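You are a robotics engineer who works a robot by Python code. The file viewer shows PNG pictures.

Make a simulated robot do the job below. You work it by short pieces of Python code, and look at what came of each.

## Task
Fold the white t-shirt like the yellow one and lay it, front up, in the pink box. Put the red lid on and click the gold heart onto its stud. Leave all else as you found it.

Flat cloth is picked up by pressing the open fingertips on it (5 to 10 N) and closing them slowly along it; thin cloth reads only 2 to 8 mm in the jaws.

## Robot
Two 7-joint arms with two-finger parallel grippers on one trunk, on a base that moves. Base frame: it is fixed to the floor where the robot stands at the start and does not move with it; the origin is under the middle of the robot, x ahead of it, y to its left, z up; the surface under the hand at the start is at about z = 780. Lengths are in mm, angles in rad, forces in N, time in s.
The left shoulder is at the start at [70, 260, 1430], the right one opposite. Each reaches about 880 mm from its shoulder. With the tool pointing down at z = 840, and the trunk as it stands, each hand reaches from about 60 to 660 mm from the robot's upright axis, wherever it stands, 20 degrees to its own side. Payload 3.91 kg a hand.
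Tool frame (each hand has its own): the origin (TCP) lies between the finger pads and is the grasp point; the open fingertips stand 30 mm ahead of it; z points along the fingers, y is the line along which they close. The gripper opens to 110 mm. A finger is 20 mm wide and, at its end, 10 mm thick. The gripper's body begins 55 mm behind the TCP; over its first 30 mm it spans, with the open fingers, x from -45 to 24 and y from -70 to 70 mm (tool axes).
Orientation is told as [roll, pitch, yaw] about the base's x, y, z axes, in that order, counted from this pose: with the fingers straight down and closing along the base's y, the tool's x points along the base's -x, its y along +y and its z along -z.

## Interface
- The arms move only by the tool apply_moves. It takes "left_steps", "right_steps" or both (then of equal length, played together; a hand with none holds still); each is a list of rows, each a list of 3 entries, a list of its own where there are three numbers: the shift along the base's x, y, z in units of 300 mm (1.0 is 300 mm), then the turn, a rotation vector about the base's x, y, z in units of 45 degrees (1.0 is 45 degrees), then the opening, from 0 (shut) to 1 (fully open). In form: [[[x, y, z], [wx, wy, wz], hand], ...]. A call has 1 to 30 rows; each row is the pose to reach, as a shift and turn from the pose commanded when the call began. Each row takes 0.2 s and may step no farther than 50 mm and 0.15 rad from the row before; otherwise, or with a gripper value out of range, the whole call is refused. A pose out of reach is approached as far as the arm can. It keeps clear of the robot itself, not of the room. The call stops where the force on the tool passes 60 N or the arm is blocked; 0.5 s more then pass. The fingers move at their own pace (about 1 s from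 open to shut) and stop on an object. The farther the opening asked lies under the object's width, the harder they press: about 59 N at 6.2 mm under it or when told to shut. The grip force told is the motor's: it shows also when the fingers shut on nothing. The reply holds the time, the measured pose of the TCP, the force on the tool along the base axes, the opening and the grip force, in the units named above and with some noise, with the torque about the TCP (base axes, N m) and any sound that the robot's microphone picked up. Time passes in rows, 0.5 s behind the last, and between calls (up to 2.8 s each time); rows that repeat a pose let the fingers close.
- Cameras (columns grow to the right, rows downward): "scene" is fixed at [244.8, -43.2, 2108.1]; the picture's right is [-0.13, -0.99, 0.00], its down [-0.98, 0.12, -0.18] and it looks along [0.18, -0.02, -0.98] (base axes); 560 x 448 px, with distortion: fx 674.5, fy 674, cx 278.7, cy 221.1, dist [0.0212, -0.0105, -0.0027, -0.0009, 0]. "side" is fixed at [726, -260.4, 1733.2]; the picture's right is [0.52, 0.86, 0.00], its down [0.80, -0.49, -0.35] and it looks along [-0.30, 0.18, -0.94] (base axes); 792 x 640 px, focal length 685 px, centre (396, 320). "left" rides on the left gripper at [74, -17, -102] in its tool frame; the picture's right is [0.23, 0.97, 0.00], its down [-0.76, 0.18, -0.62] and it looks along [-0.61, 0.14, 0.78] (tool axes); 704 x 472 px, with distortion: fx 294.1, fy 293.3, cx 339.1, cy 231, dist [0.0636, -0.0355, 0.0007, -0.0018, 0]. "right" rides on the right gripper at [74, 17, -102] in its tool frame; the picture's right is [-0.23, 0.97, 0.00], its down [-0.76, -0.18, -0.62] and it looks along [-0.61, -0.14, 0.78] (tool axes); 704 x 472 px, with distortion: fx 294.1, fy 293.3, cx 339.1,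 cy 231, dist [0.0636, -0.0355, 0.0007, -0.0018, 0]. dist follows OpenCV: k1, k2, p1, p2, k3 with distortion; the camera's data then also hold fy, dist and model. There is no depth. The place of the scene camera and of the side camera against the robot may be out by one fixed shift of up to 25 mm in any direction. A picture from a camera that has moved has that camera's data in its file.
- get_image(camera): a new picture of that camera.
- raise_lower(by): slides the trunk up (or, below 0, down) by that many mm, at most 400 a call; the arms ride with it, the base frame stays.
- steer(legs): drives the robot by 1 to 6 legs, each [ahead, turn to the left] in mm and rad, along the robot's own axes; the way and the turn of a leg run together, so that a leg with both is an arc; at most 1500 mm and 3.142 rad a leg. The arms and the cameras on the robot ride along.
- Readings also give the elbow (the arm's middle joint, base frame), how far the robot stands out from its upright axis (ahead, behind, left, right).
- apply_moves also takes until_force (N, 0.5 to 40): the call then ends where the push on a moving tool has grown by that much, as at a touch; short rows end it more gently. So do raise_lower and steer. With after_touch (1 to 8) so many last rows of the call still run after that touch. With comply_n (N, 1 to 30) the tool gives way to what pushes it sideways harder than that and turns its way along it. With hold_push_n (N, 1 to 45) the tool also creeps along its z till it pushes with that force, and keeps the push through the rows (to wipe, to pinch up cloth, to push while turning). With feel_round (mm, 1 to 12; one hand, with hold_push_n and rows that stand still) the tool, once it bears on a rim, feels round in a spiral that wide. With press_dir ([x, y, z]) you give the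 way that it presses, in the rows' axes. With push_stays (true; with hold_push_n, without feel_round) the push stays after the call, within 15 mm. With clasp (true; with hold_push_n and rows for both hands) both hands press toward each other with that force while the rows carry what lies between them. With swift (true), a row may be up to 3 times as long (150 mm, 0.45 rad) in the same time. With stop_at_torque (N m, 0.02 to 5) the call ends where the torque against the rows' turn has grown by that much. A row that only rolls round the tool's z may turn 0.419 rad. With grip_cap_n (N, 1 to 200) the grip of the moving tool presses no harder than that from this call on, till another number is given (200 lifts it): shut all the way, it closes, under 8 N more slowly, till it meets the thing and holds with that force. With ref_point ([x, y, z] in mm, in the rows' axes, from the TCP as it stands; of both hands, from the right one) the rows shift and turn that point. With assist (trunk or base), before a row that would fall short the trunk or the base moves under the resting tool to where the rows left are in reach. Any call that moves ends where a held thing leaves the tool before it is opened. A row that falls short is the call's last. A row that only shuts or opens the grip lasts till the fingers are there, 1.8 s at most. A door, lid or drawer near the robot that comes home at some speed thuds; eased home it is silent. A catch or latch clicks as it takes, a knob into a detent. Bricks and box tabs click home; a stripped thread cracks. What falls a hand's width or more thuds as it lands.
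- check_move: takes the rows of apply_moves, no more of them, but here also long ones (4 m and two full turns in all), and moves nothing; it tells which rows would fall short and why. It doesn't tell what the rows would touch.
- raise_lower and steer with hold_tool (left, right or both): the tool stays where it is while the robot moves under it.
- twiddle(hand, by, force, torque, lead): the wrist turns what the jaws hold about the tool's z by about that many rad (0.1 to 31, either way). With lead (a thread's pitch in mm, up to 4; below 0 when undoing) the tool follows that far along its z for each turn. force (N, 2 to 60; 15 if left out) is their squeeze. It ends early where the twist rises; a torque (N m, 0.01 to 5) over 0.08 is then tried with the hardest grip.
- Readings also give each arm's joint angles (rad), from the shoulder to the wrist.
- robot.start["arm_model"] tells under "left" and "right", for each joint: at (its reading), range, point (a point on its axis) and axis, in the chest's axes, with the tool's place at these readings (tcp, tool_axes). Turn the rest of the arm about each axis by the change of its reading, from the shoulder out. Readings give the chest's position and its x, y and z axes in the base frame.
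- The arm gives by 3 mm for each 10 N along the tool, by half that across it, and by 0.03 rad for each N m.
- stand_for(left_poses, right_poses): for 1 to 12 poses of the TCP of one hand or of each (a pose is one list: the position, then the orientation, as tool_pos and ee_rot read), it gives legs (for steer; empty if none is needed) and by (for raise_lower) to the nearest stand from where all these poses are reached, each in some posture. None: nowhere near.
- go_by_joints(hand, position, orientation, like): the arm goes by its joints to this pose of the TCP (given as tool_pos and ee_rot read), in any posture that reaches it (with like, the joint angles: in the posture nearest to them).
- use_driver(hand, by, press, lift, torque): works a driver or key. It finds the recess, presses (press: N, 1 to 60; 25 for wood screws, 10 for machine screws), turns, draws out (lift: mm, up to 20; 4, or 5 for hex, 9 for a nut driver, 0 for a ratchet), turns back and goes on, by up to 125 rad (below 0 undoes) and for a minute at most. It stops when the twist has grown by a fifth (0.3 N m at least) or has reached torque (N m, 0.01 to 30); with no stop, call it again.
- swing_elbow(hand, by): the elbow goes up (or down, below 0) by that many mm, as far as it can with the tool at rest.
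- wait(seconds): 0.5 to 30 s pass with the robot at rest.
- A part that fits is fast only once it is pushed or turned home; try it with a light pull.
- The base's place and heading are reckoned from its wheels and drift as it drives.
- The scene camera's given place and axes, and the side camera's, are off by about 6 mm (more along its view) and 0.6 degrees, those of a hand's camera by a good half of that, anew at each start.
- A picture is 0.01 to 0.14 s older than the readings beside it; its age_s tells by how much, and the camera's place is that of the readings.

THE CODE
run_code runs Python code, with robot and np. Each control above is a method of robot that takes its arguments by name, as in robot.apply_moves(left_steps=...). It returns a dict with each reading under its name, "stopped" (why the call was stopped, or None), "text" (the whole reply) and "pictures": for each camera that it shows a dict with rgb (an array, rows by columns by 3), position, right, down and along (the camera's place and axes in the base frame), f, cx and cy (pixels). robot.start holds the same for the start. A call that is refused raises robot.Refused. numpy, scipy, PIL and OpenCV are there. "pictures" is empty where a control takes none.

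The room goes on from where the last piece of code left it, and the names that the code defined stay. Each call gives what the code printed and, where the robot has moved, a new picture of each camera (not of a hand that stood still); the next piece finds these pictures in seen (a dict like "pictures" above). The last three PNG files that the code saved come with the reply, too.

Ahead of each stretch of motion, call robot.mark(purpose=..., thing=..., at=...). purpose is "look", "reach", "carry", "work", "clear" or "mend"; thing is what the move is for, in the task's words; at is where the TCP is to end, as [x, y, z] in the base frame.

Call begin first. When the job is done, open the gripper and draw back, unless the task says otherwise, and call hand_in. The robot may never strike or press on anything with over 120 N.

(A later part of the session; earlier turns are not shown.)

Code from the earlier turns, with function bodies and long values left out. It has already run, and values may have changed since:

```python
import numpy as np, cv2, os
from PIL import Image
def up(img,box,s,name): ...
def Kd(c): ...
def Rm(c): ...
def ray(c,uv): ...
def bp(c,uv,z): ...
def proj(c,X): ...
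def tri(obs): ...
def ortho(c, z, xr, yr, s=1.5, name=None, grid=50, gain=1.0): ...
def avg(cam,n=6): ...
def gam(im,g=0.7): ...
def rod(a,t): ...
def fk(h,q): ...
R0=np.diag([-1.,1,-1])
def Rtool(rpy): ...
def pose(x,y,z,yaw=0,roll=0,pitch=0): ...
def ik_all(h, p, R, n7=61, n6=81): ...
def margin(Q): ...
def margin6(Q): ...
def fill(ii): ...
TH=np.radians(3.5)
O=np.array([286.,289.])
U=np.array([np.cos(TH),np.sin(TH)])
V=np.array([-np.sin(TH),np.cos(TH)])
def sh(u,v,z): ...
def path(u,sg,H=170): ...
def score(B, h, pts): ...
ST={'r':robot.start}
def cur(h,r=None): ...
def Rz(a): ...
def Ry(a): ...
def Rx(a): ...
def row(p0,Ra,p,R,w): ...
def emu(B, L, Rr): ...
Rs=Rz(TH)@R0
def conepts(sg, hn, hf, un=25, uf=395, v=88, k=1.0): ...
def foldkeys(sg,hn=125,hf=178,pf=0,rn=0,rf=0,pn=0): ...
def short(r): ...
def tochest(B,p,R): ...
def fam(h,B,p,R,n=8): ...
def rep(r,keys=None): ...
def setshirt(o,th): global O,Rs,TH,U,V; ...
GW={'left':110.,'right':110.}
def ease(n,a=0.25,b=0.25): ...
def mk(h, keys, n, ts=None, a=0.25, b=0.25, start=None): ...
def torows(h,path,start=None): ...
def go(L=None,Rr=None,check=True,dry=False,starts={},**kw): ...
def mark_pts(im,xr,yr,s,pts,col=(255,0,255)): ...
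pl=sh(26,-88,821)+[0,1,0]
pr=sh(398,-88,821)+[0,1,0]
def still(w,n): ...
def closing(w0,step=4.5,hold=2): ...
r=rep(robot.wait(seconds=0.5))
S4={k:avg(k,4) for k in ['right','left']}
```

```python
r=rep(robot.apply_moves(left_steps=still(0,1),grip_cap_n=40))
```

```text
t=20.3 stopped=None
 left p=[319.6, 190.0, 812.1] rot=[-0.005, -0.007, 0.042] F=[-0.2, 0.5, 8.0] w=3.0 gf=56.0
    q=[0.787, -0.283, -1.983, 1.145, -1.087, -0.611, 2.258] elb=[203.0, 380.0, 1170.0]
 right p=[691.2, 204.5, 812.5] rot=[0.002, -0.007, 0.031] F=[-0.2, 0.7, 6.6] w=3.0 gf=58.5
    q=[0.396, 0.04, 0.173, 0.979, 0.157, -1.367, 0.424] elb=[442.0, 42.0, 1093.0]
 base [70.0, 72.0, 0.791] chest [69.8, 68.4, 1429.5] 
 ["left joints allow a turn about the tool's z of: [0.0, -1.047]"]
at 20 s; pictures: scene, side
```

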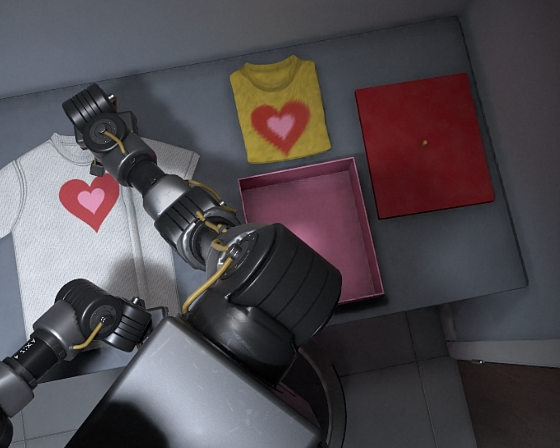

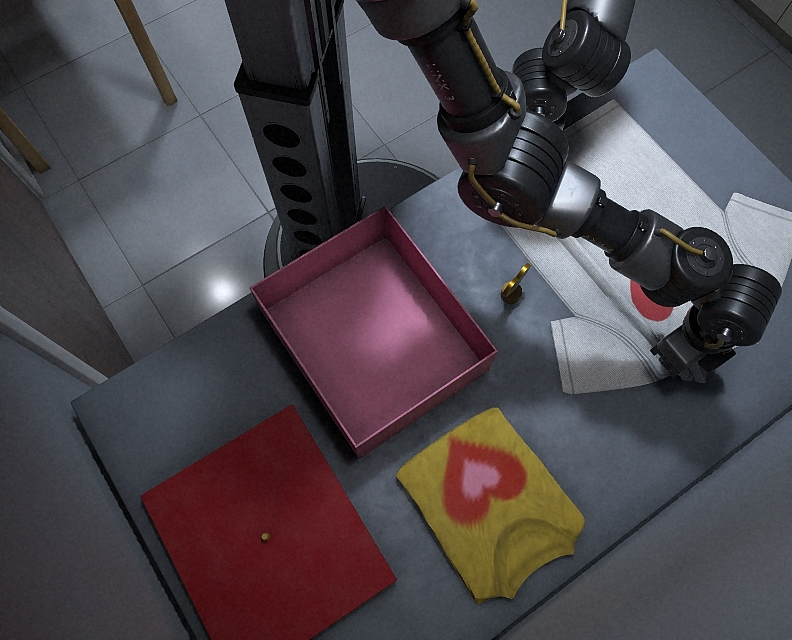

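```python
def uv_of(p): d=np.array(p[:2])-O;return d@U,d@V
PN=cur('left')[0].copy();PF=cur('right')[0].copy()
def foldpose(PN,PF,sg,hn,hf,k=1.0,extra=0,ten=0,z0=812):
    # ridge lifted by hn,hf about a slanted hinge; k scales the inward way; sg=+1 left fold, -1 right fold
    e=(PF-PN)[:2];Ln=np.linalg.norm(e);e/=Ln;nin=-sg*np.array([-e[1],e[0]])
    phi=np.arcsin((hf-hn)/Ln);dirn=nin*np.cos(phi)-e*np.sin(phi)
    a=np.r_[PN[:2]+(k*hn+extra)*dirn,z0+hn];b=np.r_[PF[:2]+(k*hf+extra)*dirn,z0+hf]
    m=(a+b)/2;d=(b-a)/np.linalg.norm(b-a)
    a=m-d*(Ln+ten)/2;b=m+d*(Ln+ten)/2
    yaw=np.arctan2(d[1],d[0]);pit=np.arcsin(d[2])
    return a,b,yaw,pit
def liftpath(PN,PF,sg,HN,HF,n,lean=(0,0,0,0),ten=3):
    L=[];Rr=[]
    for t in ease(n,.25,.3):
        k=0.85+0.15*t**3
        a,b,yaw,pit=foldpose(PN,PF,sg,HN*t,HF*t,k,0,ten*min(1,3*t))
        pn,rn,pf,rf=np.radians(lean)*t
        L.append((a,Rz(yaw)@Ry(-pit-pn)@Rx(-rn)@R0,0));Rr.append((b,Rz(yaw)@Ry(-pit-pf)@Rx(-rf)@R0,0))
    return L,Rr
L,Rr=liftpath(PN,PF,-1,150,176,13,lean=(0,0,4,0))
print(L[-1][0],Rr[-1][0])
robot.mark(purpose='work',thing='white t-shirt, fold right side under',at=list(map(float,Rr[-1][0])))
r=go(L,Rr)
```

```text
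[301.79904033 338.94752377 961.89512825] [673.54627368 379.61877383 988.10487175]
t=23.6 stopped=None
 left p=[302.2, 339.4, 959.2] rot=[-0.002, -0.061, 0.112] F=[0.7, 0.1, -0.3] w=3.5 gf=37.3
    q=[1.236, 0.045, -1.951, 1.829, -1.239, -0.478, 2.67] elb=[196.0, 544.0, 1295.0]
 right p=[672.9, 378.9, 984.5] rot=[0.002, -0.136, 0.11] F=[-0.8, 0.1, -0.7] w=3.0 gf=58.8
    q=[0.646, -0.03, -0.264, 1.115, 0.295, -1.669, 0.618] elb=[469.0, 125.0, 1147.0]
 base [70.0, 72.0, 0.791] chest [71.5, 68.8, 1430.3] 
 ["left joints allow a turn about the tool's z of: [5.934, -0.349]", "right joints allow a turn about the tool's z of: [3.665, -6.283]"]
at 24 s; pictures: scene, right, left, side
```

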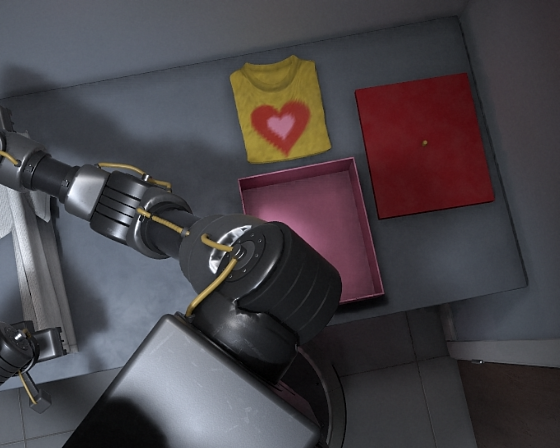

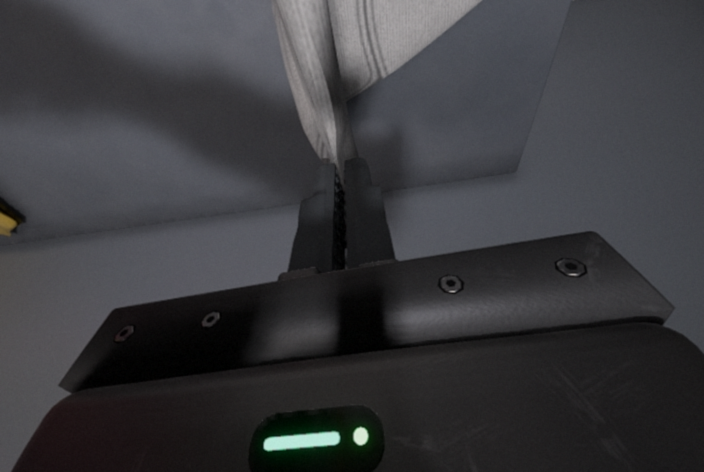

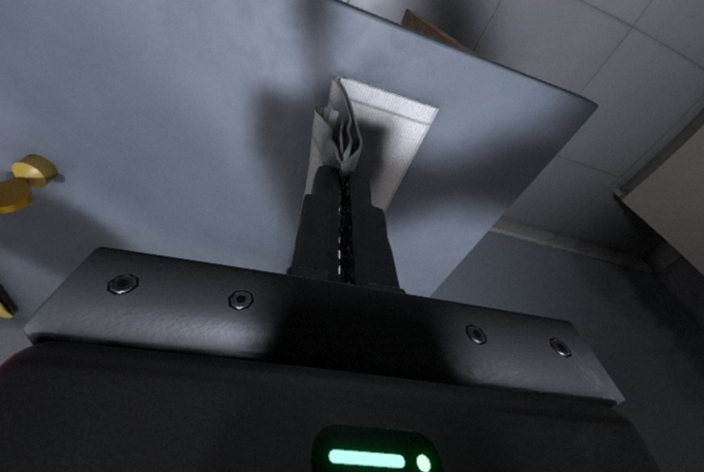

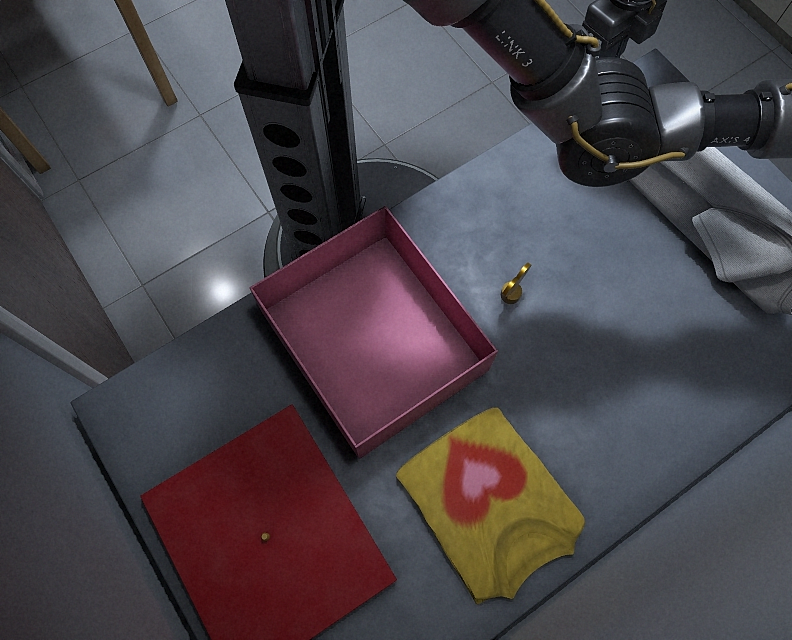

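```python
S5={k:avg(k,4) for k in ['scene','side','right','left']}
up(gam(S5['side']['rgb'],.8),(592,120,792,340),5,'a.png');up(gam(S5['left']['rgb'],.7),(270,50,470,250),5,'b.png');up(gam(S5['scene']['rgb'],.7),(0,90,140,400),4,'c.png')
```

```text
at 24 s; pictures: a.png, b.png, c.png
```

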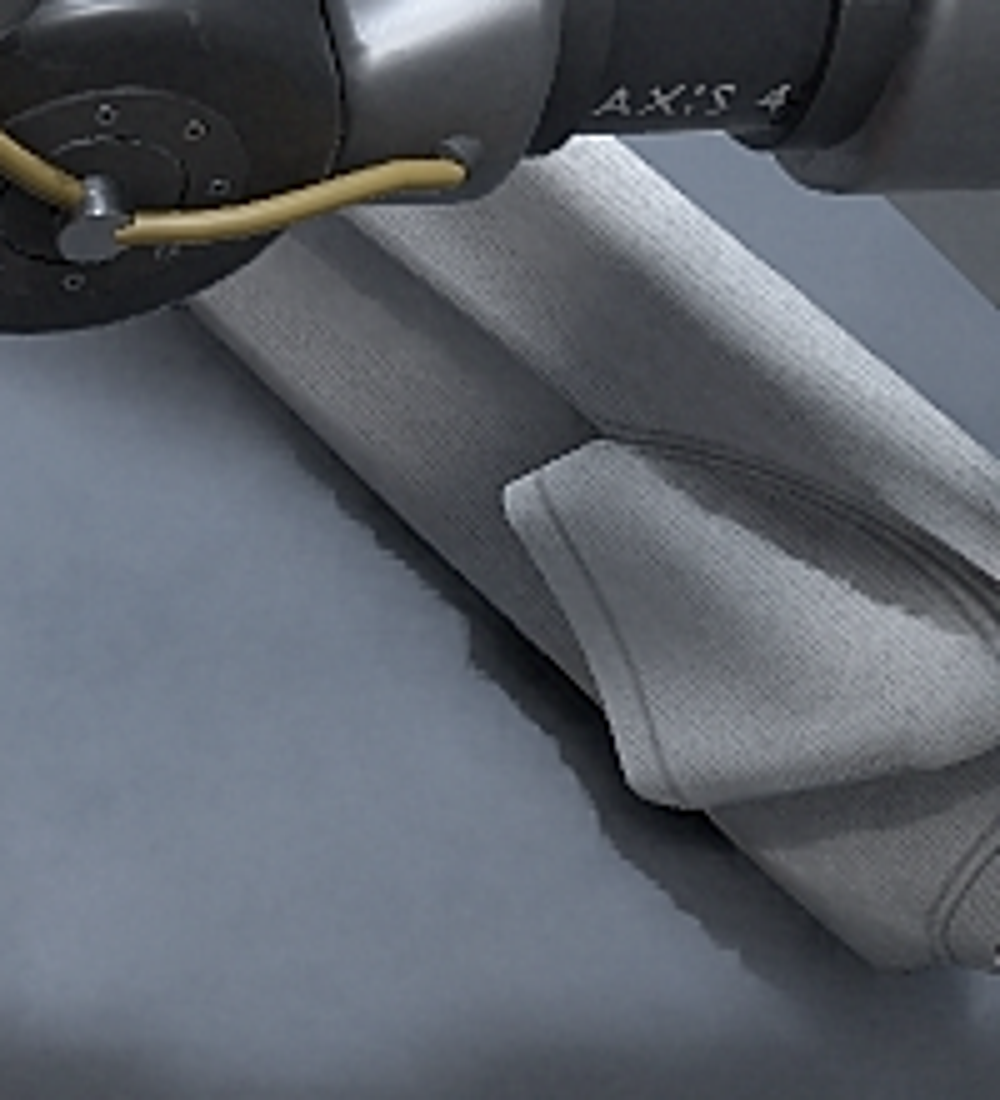

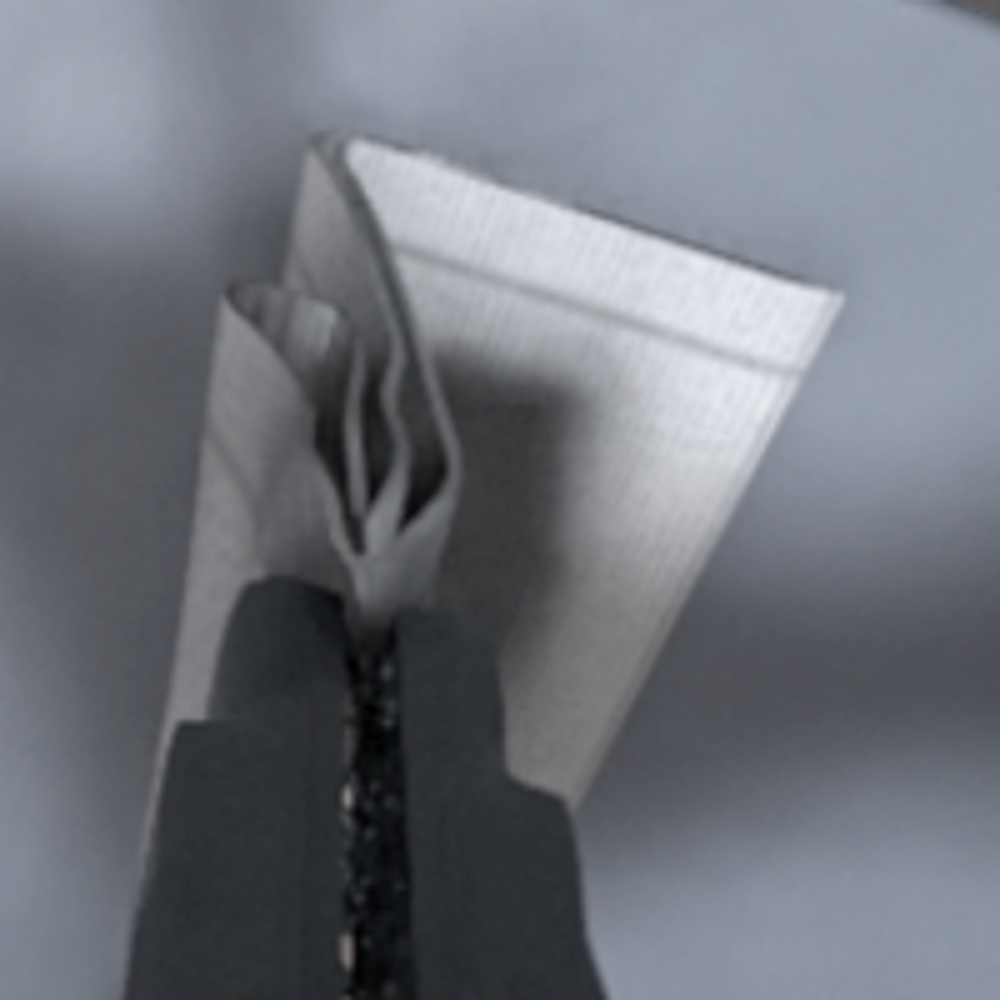

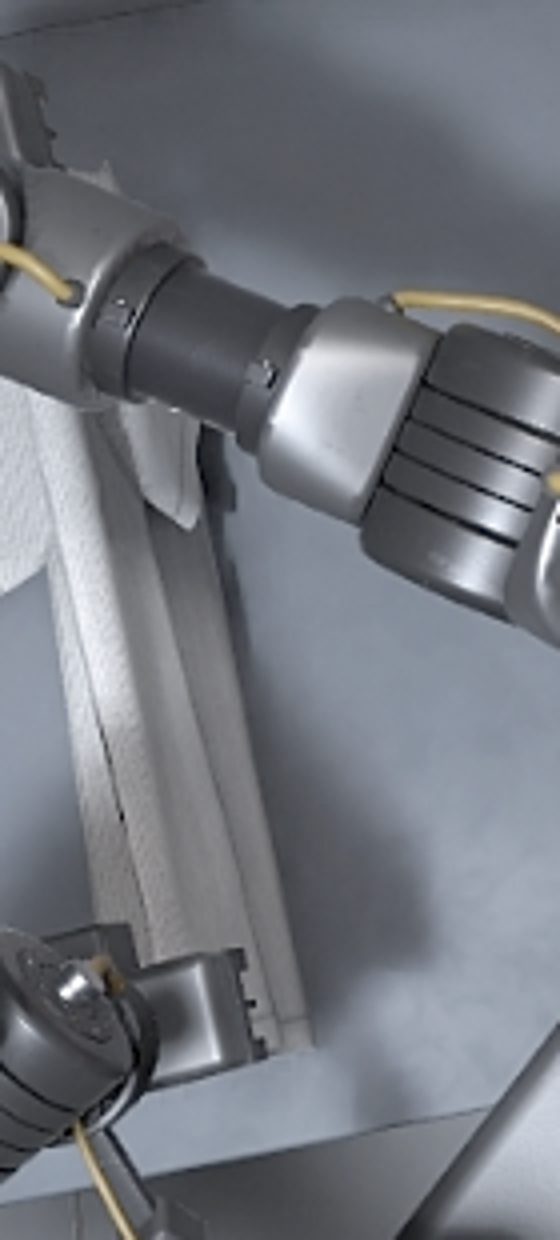

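```python
def downpath(PN,PF,sg,HN,HF,n,sn,sf,lean0=(0,0,0,0),lean1=(0,0,0,0),ten=3,zend=6,zoff=0):
    L=[];Rr=[]
    e=(PF-PN)[:2];e/=np.linalg.norm(e);out=np.r_[sg*np.array([-e[1],e[0]]),0]
    for s in ease(n,.2,.3):
        t=1-s
        a,b,yaw,pit=foldpose(PN+out*sn*s,PF+out*sf*s,sg,HN*t,HF*t,1,0,ten)
        a[2]+=zend*s+zoff;b[2]+=zend*s+zoff
        pn,rn,pf,rf=np.radians(lean0)*t+np.radians(lean1)*s**2
        Ra=Rz(yaw)@Ry(-pit-pn)@Rx(-rn)@R0;Rb=Rz(yaw)@Ry(-pit-pf)@Rx(-rf)@R0
        # keep the fingertips, not the TCP, on the path
        a=a+[0,0,-30]-30*Ra[:,2];b=b+[0,0,-30]-30*Rb[:,2]
        L.append((a,Ra,0));Rr.append((b,Rb,0))
    return L,Rr
for sn,sf,rn in [(10,30,0),(15,30,0),(22,30,0),(30,40,0),(10,30,-8),(10,30,-15)]:
    L,Rr=downpath(PN,PF,-1,150,176,16,sn,sf,lean0=(0,0,4,0),lean1=(0,rn,0,-20),zoff=-1)
    L2=L+[(L[-1][0]-12*np.r_[V,0],L[-1][1],24),(L[-1][0]-12*np.r_[V,0]+[0,0,40],L[-1][1],24)]
    R2=Rr+[(Rr[-1][0]-12*np.r_[V,0],Rr[-1][1],24),(Rr[-1][0]-12*np.r_[V,0]+[0,0,40],Rr[-1][1],24)]
    print(sn,sf,rn,L[-1][0].round(),Rr[-1][0].round());go(L2,R2,dry=True)
```

```text
10 30 0 [318. 180. 817.] [694. 164. 815.]
CHECK: left hand would fall short: row 15, 16, 17, 18 (row 15: the arm would meet the robot's body; short by 6.0 mm and 0.0 rad; the last pose is in reach with the trunk moved by -550.0 mm; with assist the robot looks for a place from which the rows are in reach)
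15 30 0 [319. 175. 817.] [694. 164. 815.]
CHECK: left hand would fall short: row 14, 15, 16, 17, 18 (row 14: the arm would meet the robot's body; short by 6.0 mm and 0.0 rad; the last pose is in reach with the trunk moved by -550.0 mm; with assist the robot looks for a place from which the rows are in reach)
22 30 0 [319. 168. 817.] [694. 164. 815.]
CHECK: left hand would fall short: row 14, 15, 16, 17, 18 (row 14: the arm would meet the robot's body; short by 12.0 mm and 0.0 rad; the last pose is in reach with the trunk moved by -550.0 mm; with assist the robot looks for a place from which the rows are in reach)
30 40 0 [319. 160. 817.] [694. 154. 815.]
CHECK: left hand would fall short: row 13, 14, 15, 16, 17, 18 (row 13: the arm would meet the robot's body; short by 10.0 mm and 0.0 rad; the last pose is in reach with the trunk moved by -550.0 mm; with assist the robot looks for a place from which the rows are in reach)
10 30 -8 [318. 176. 817.] [694. 164. 815.]
CHECK: left hand would fall short: row 12, 13, 14, 15, 16, 17, 18 (row 12: the arm would meet the robot's body; short by 9.0 mm and 0.017 rad; the last pose is in reach with the trunk moved by -650.0 mm; with assist the robot looks for a place from which the rows are in reach)
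10 30 -15 [318. 172. 816.] [694. 164. 815.]
CHECK: left hand would fall short: row 11, 12, 13, 14, 15, 16, 17, 18 (row 11: the arm would meet the robot's body; short by 12.0 mm and 0.017 rad; the last pose is in reach with the trunk moved by -800.0 mm; with assist the robot looks for a place from which the rows are in reach)
at 24 s; pictures: scene, side
```

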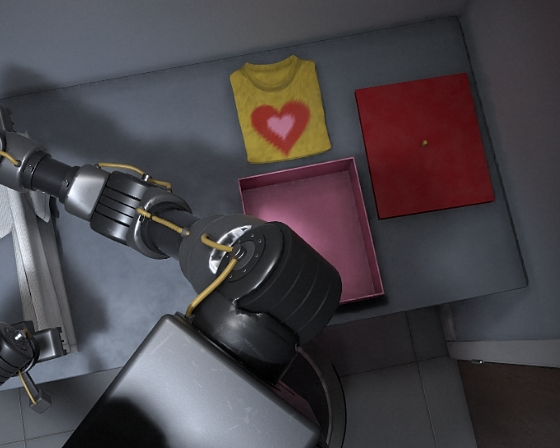

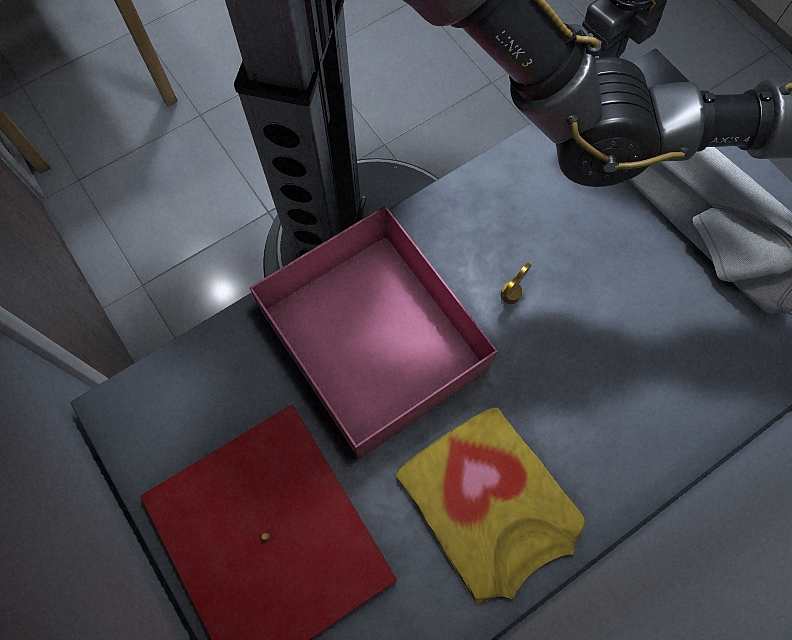

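```python
for sn,sf,rn in [(12,30,7),(12,30,9),(12,30,12)]:
    L,Rr=downpath(PN,PF,-1,150,176,16,sn,sf,lean0=(0,0,4,0),lean1=(0,rn,0,-20),zoff=-1)
    L2=L+[(L[-1][0]-12*np.r_[V,0],L[-1][1],24),(L[-1][0]-16*np.r_[V,0]+[0,0,30],L[-1][1],24)]
    R2=Rr+[(Rr[-1][0]-12*np.r_[V,0],Rr[-1][1],24),(Rr[-1][0]-12*np.r_[V,0]+[0,0,40],Rr[-1][1],24)]
    c=robot.check_move(left_steps=torows('left',L2),right_steps=torows('right',R2));print(rn,c['text'][:150])
    if 'every row' in c['text']: break
else: raise SystemExit
robot.mark(purpose='work',thing='white t-shirt, fold right side under',at=list(map(float,Rr[-1][0])))
r=go(L,Rr)
```

```text
7 every row is in reach
t=27.6 stopped=None
 left p=[317.8, 181.3, 817.4] rot=[-0.117, -0.005, -0.009] F=[0.8, 0.3, 0.6] w=3.5 gf=37.1
    q=[0.852, -0.26, -2.054, 1.222, -0.983, -0.473, 2.244] elb=[208.0, 398.0, 1182.0]
 right p=[693.7, 164.8, 816.1] rot=[0.347, -0.007, -0.01] F=[-0.4, 1.0, 1.4] w=3.0 gf=58.5
    q=[0.353, -0.112, 0.803, 1.19, -0.086, -1.344, 0.119] elb=[397.0, 55.0, 1081.0]
 base [70.0, 72.0, 0.791] chest [70.9, 68.7, 1429.2] 
 ["left joints allow a turn about the tool's z of: [0.698, -1.222]", "right joints allow a turn about the tool's z of: [5.061, -6.109]"]
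at 28 s; pictures: scene, right, left, side
```

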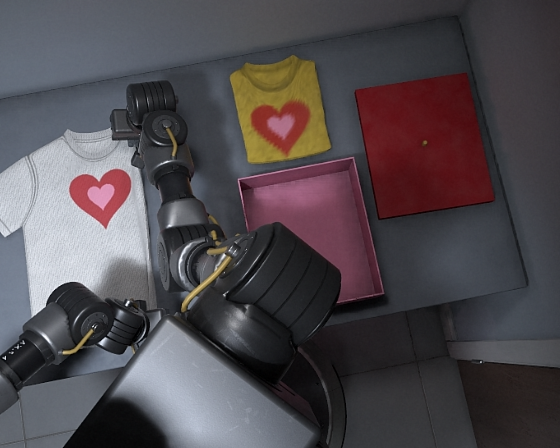

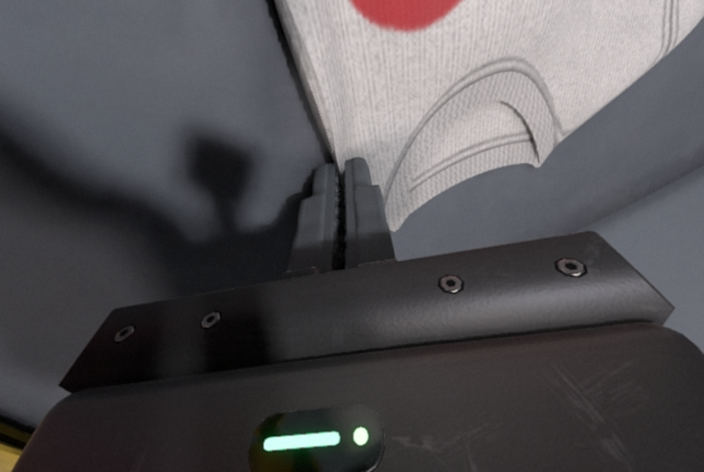

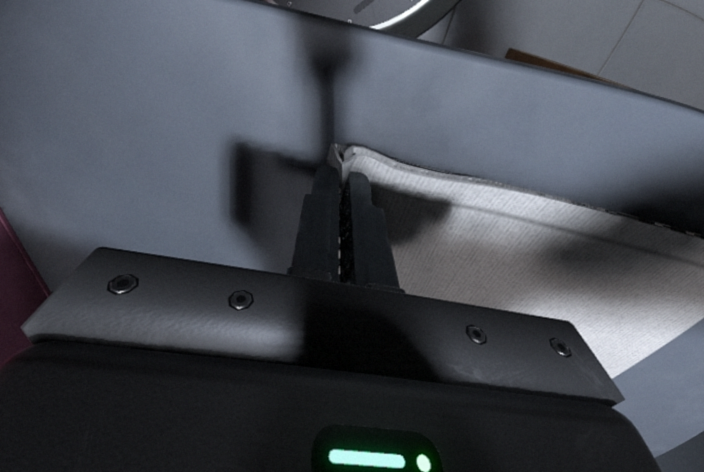

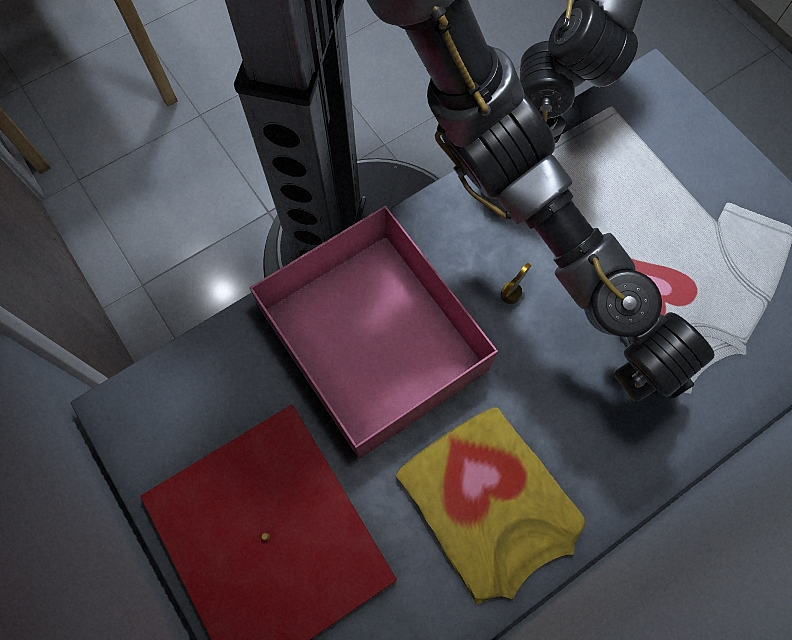

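```python
setshirt((292.5,249),-0.4)
PN2=sh(26,88,812);PF2=sh(399,88,812);print(PN2,PF2)
bst=ST['r']['robot x, y, heading']
def emupaths(dz,L,Rr):
    off=np.array([0,0,-dz])
    return robot.check_move(left_steps=torows('left',[(p+off,R,w) for p,R,w in L]),right_steps=torows('right',[(p+off,R,w) for p,R,w in Rr]))
for dz in [0,-30,-60,-90]:
  for HN,lean in [(130,(0,15,8,0)),(130,(0,15,15,-10)),(110,(0,15,10,0)),(130,(0,25,20,-15))]:
    L,Rr=liftpath(PN2,PF2,1,HN,176,5,lean=lean)
    L2,R2=downpath(PN2,PF2,1,HN,176,5,0,0,lean0=lean,lean1=(0,20,0,0))
    pre=lambda p:[(p+[0,0,50],Rs,36),(p,Rs,36)]
    c=emupaths(dz,pre(PN2)+L+L2,pre(PF2)+Rr+R2);print(dz,HN,lean,short(c))
```

```text
[319.1137173  336.81634273 812.        ] [692.10462756 334.21233264 812.        ]
0 130 (0, 15, 8, 0) right: row 2, 12 (row 2: the arm is stretched; short by 21.0 mm and 0.0
0 130 (0, 15, 15, -10) right: row 2, 12 (row 2: the arm is stretched; short by 21.0 mm and 0.0
0 110 (0, 15, 10, 0) right: row 2, 12 (row 2: the arm is stretched; short by 21.0 mm and 0.0
0 130 (0, 25, 20, -15) right: row 2, 12 (row 2: the arm is stretched; short by 21.0 mm and 0.0
-30 130 (0, 15, 8, 0) every row is in reach
-30 130 (0, 15, 15, -10) every row is in reach
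-30 110 (0, 15, 10, 0) every row is in reach
-30 130 (0, 25, 20, -15) every row is in reach
-60 130 (0, 15, 8, 0) right: row 7 (row 7: joint 6  ; short by 13.0 mm and 0.017
-60 130 (0, 15, 15, -10) every row is in reach
-60 110 (0, 15, 10, 0) every row is in reach
-60 130 (0, 25, 20, -15) every row is in reach
-90 130 (0, 15, 8, 0) right: row 6, 7, 8 (row 6: joint 6  ; short by 31.0 mm and 0.035
-90 130 (0, 15, 15, -10) every row is in reach
-90 110 (0, 15, 10, 0) right: row 6, 7, 8 (row 6: joint 6  ; short by 21.0 mm and 0.035
-90 130 (0, 25, 20, -15) every row is in reach
at 28 s; pictures: scene, side
```

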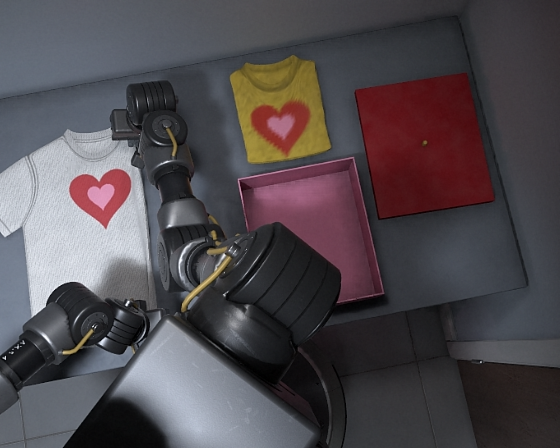

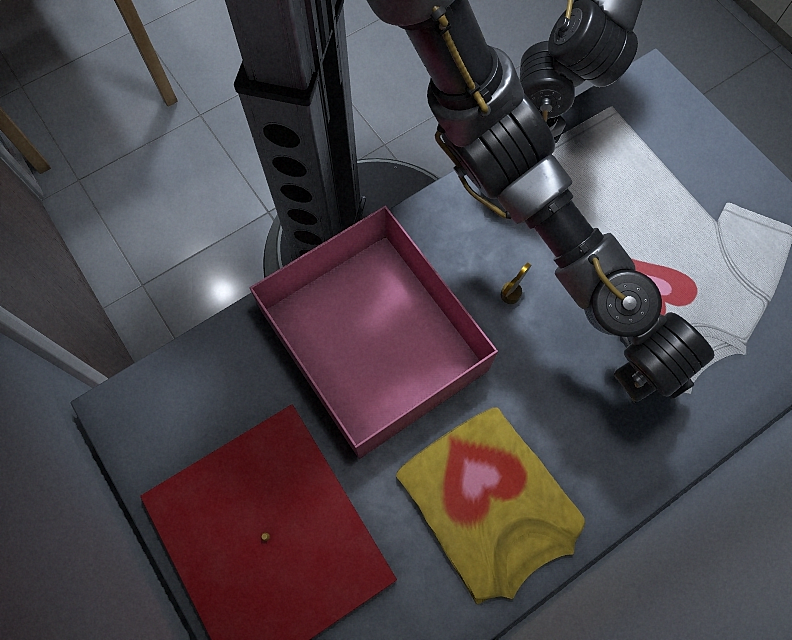

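```python
V3=np.r_[V,0];U3=np.r_[U,0];Z3=np.array([0,0,1.])
def relpath(h,out,w=30,s=13):
    p,R=cur(h)
    return [(p+out*2,R,w*.5),(p+out*s*.6,R,w),(p+out*s+Z3*1,R,w),(p+out*(s+2)+Z3*10,R,w),(p+out*(s+3)+Z3*28,R,w)]
L=relpath('left',-V3);Rr=relpath('right',-V3)
robot.mark(purpose='clear',thing='white t-shirt, right fold',at=list(map(float,Rr[-1][0])))
GW.update(left=30,right=30)
hl=sh(26,88,875);hr=sh(399,88,875)
L+=mk('left',[(L[-1][0]+V3*30+Z3*25,L[-1][1],33),(hl,Rs,36)],8,a=0.05,b=.35,start=L[-1][:2])
Rr+=mk('right',[(Rr[-1][0]+V3*30+Z3*25,Rz(TH)@Rx(.25)@R0,33),(hr,Rs,36)],8,a=0.05,b=.35,start=Rr[-1][:2])
r=go(L,Rr)
S6={k:avg(k,4) for k in ['scene','side','right','left']}
xr,yr=(600,760),(100,540);a=mark_pts(ortho(S6['right'],783,xr,yr,3,None,grid=20),xr,yr,3,[sh(399,88,0),sh(399,0,0)])
xr=(250,410);b=mark_pts(ortho(S6['left'],783,xr,yr,3,None,grid=20),xr,yr,3,[sh(26,88,0),sh(0,0,0),sh(0,-88,0),sh(0,165,0)])
Image.fromarray(np.vstack([a,b])).save('a.png')
ims=[ortho(S6[k],783,(250,760),(100,560),2,None) for k in ['scene','side']];Image.fromarray(np.hstack(ims)).save('b.png')
```

```text
t=30.8 stopped=None
 left p=[319.4, 337.1, 874.9] rot=[-0.003, 0.003, -0.009] F=[-0.1, -0.3, 0.0] w=36.5 gf=0.1
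    q=[1.028, 0.009, -1.895, 1.45, -1.178, -0.496, 2.21] elb=[181.0, 509.0, 1226.0]
 right p=[692.2, 333.5, 874.4] rot=[0.002, 0.004, -0.009] F=[0.2, -0.2, 0.3] w=36.2 gf=0.0
    q=[0.675, -0.044, 0.017, 0.702, 0.215, -1.375, 0.597] elb=[477.0, 130.0, 1155.0]
 base [70.0, 72.0, 0.791] chest [71.2, 68.7, 1430.2] 
 ["left joints allow a turn about the tool's z of: [5.585, -0.873]", "right joints allow a turn about the tool's z of: [3.142, -4.712]"]
at 31 s; pictures: scene, right, left, side, a.png, b.png
```

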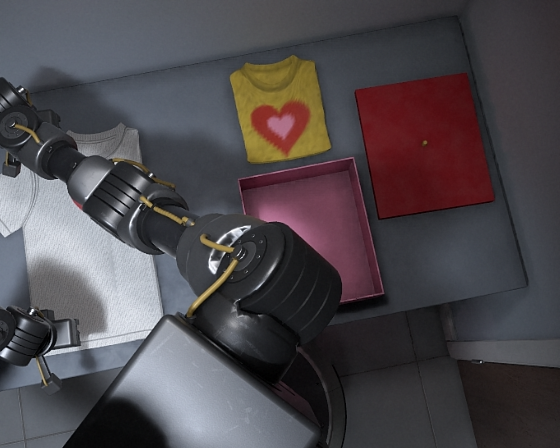

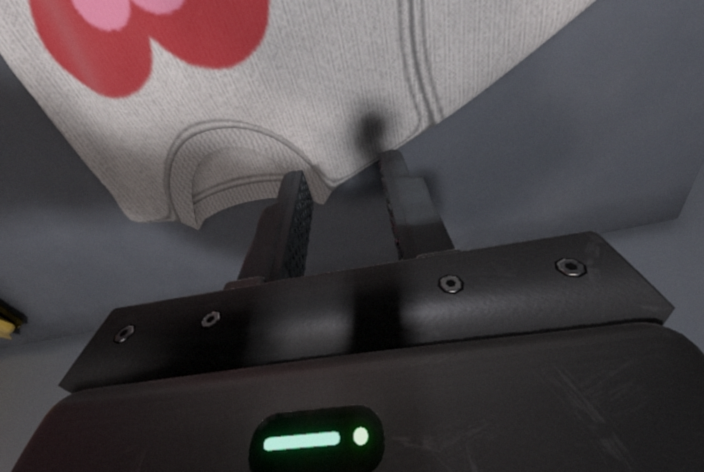

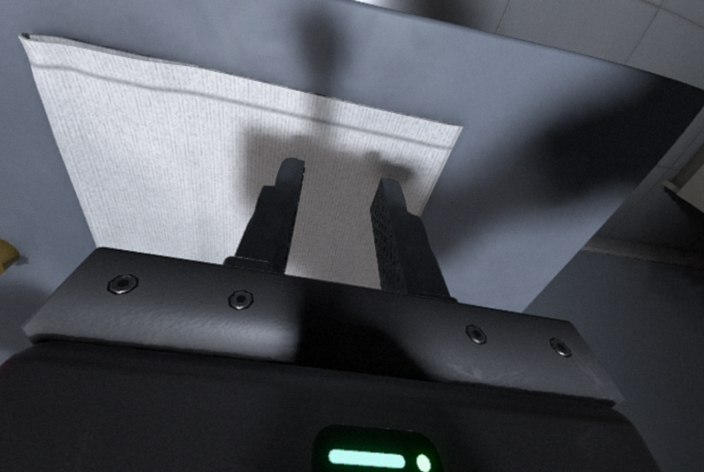

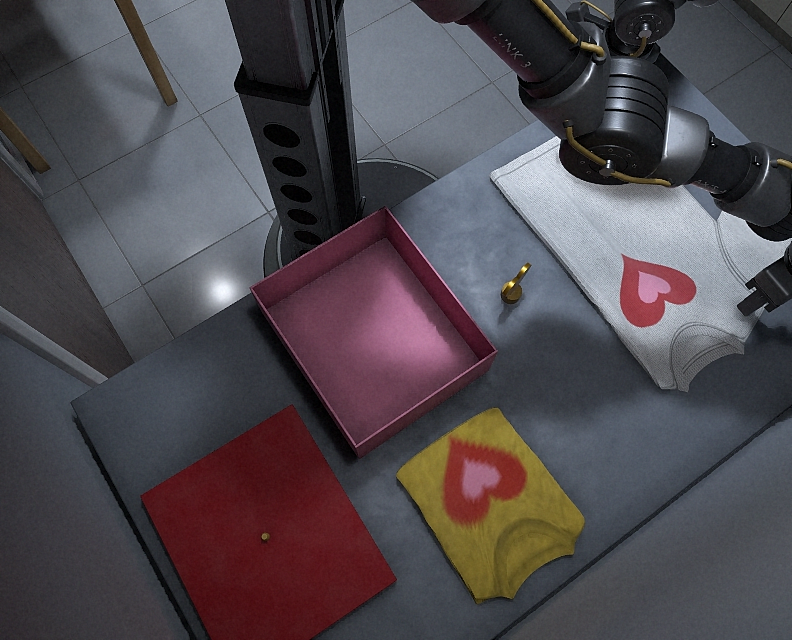

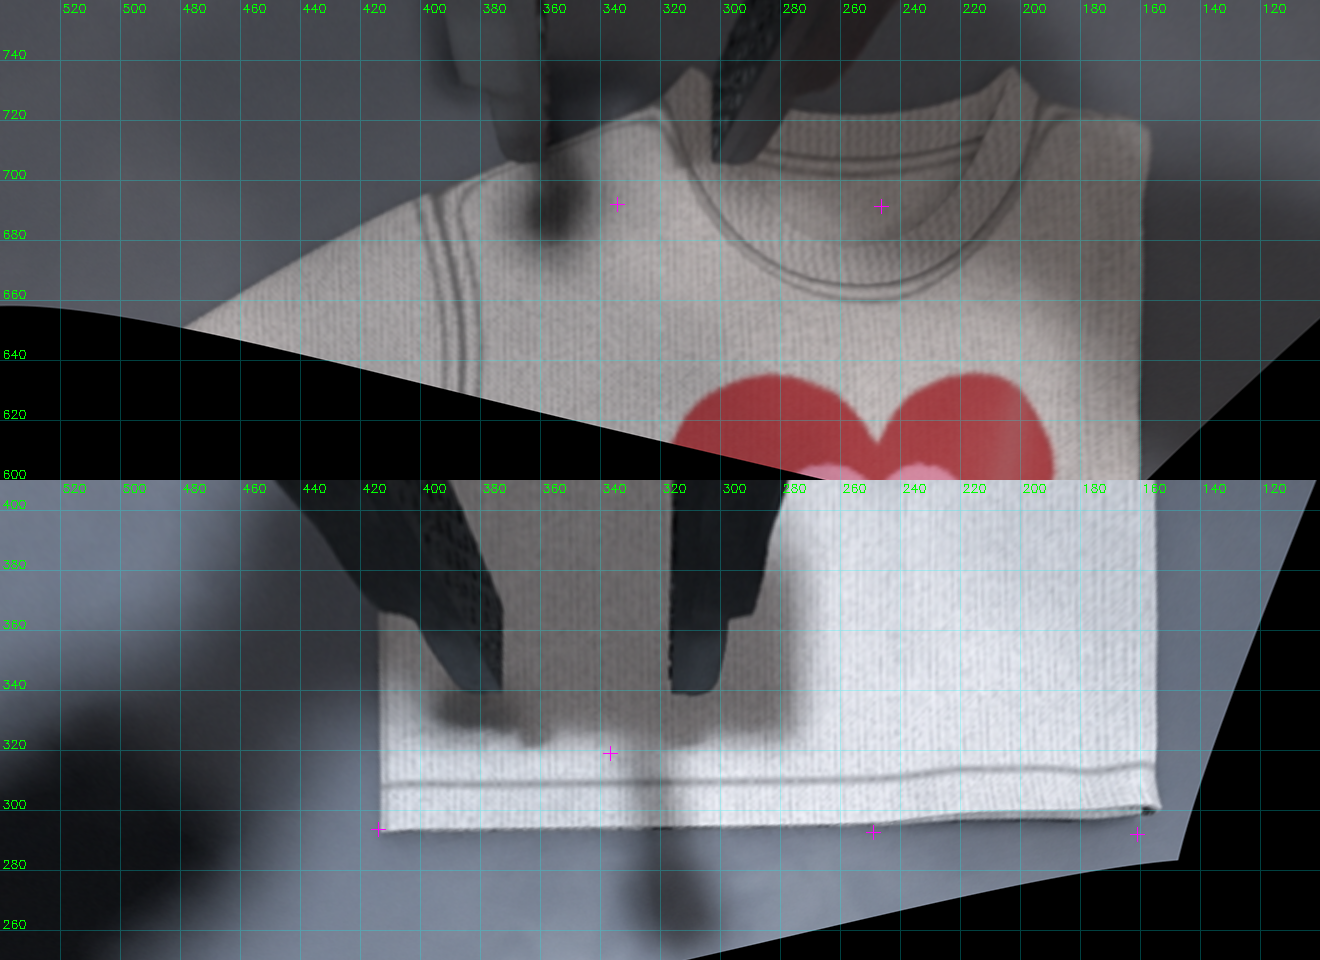

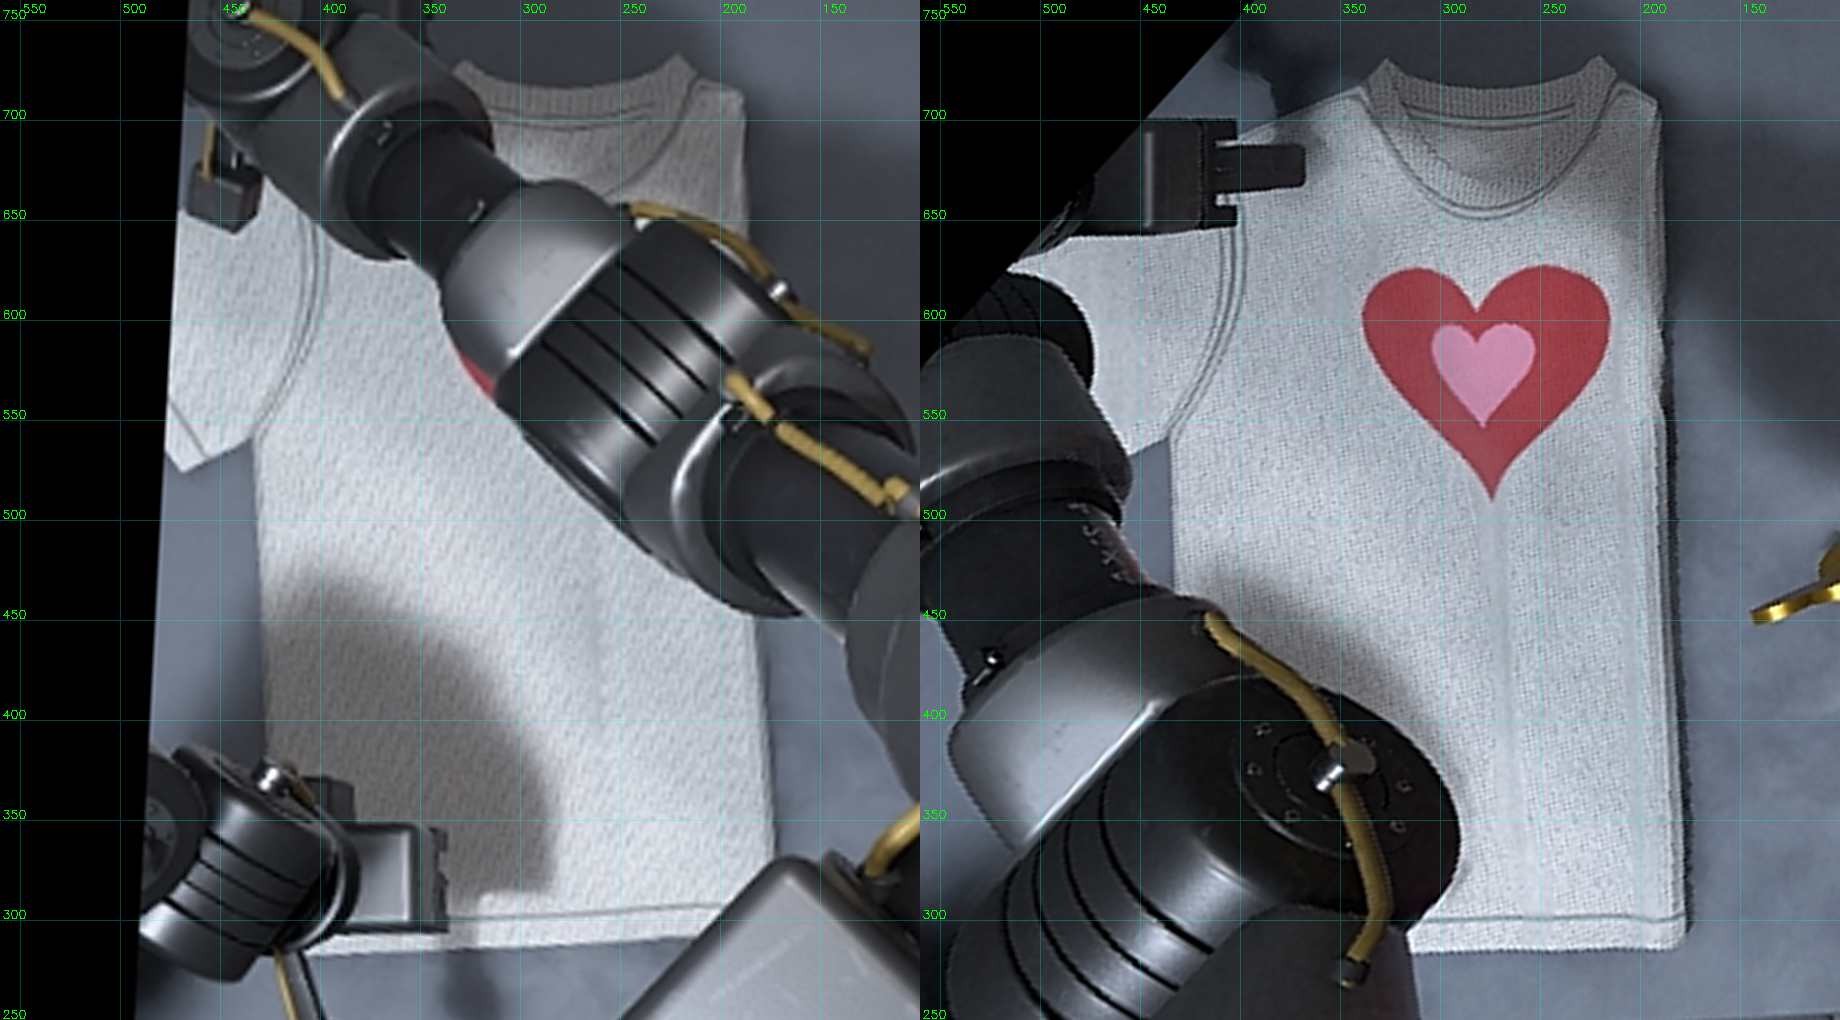

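```python
setshirt((293.5,247.3),0.5);V3=np.r_[V,0];U3=np.r_[U,0]
robot.mark(purpose='reach',thing='white t-shirt, left fold line',at=list(map(float,sh(398,87,812))))
r=rep(robot.raise_lower(by=-45))
r=go(mk('left',[(sh(26,87,818),Rs,36)],2),mk('right',[(sh(398,87,818),Rs,36)],2))
assert r is not None
r=rep(robot.apply_moves(left_steps=still(36,6),right_steps=still(36,6),hold_push_n=7))
fz=[r[h+'_contact_force'][2] for h in ['left','right']];assert min(fz)>4.5,fz
def closeshift(d,w0=36):
    rows=[]
    for w in list(np.arange(w0-4,11,-4.))+[0,0,0]:
        f=min(1,(w0-max(w,4))/(w0-4));rows.append([list(map(float,d*f/300)),[0,0,0],float(w)/110])
    return rows
robot.mark(purpose='work',thing='white t-shirt, pinch left fold line',at=list(map(float,sh(398,72,812))))
r=rep(robot.apply_moves(left_steps=closeshift(-15*V3),right_steps=closeshift(-15*V3),hold_push_n=7));GW.update(left=0,right=0)
```

```text
t=32.0 stopped=None
 left p=[319.5, 337.3, 829.9] rot=[-0.003, 0.003, -0.009] F=[0.1, -0.2, 0.0] w=36.5 gf=0.0
    q=[1.037, 0.003, -1.915, 1.452, -1.162, -0.483, 2.217] elb=[183.0, 509.0, 1184.0]
 right p=[692.5, 333.2, 830.2] rot=[0.002, 0.004, -0.009] F=[0.2, -0.2, -0.2] w=36.2 gf=0.1
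    q=[0.675, -0.042, 0.016, 0.703, 0.202, -1.377, 0.607] elb=[478.0, 129.0, 1110.0]
 base [70.0, 72.0, 0.791] chest [71.2, 68.5, 1385.8] 
 []
t=32.7 stopped=None
 left p=[318.3, 334.3, 817.6] rot=[0.003, -0.005, 0.005] F=[0.0, 0.1, 0.2] w=36.5 gf=0.1
    q=[1.012, -0.002, -1.927, 1.424, -1.134, -0.508, 2.208] elb=[181.0, 504.0, 1176.0]
 right p=[690.8, 338.2, 817.5] rot=[0.0, 0.005, 0.007] F=[-0.1, -0.2, -0.1] w=36.2 gf=0.0
    q=[0.71, -0.047, 0.024, 0.595, 0.182, -1.304, 0.616] elb=[483.0, 137.0, 1119.0]
 base [70.0, 72.0, 0.791] chest [71.3, 69.1, 1385.8] 
 ["left joints allow a turn about the tool's z of: [5.585, -1.047]", "right joints allow a turn about the tool's z of: [2.967, -4.538]"]
t=34.5 stopped=None
 left p=[318.2, 333.3, 812.4] rot=[0.002, -0.007, 0.005] F=[0.0, -0.1, 6.0] w=35.4 gf=0.0
    q=[1.002, -0.003, -1.93, 1.405, -1.117, -0.508, 2.185] elb=[180.0, 502.0, 1173.0]
 right p=[691.0, 338.6, 812.4] rot=[0.0, 0.0, 0.014] F=[-0.5, -0.1, 7.4] w=35.9 gf=0.0
    q=[0.731, -0.045, 0.026, 0.531, 0.169, -1.258, 0.621] elb=[488.0, 140.0, 1125.0]
 base [70.0, 72.0, 0.791] chest [69.9, 68.0, 1385.8] 
 ["left joints allow a turn about the tool's z of: [5.585, -1.047]", "right joints allow a turn about the tool's z of: [2.793, -4.363]"]
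t=36.9 stopped=None
 left p=[318.4, 319.1, 812.2] rot=[0.002, -0.007, 0.012] F=[-0.2, 1.2, 8.4] w=3.8 gf=36.3
    q=[0.988, -0.028, -1.925, 1.401, -1.133, -0.525, 2.215] elb=[183.0, 493.0, 1169.0]
 right p=[691.0, 324.5, 812.5] rot=[0.0, -0.003, 0.012] F=[-0.3, 1.3, 6.9] w=3.8 gf=12.1
    q=[0.667, -0.035, 0.026, 0.658, 0.183, -1.318, 0.597] elb=[478.0, 125.0, 1108.0]
 base [70.0, 72.0, 0.791] chest [69.8, 68.3, 1385.9] 
 ["left joints allow a turn about the tool's z of: [5.585, -1.047]", "right joints allow a turn about the tool's z of: [2.967, -4.538]"]
at 37 s; pictures: scene, right, left, side
```

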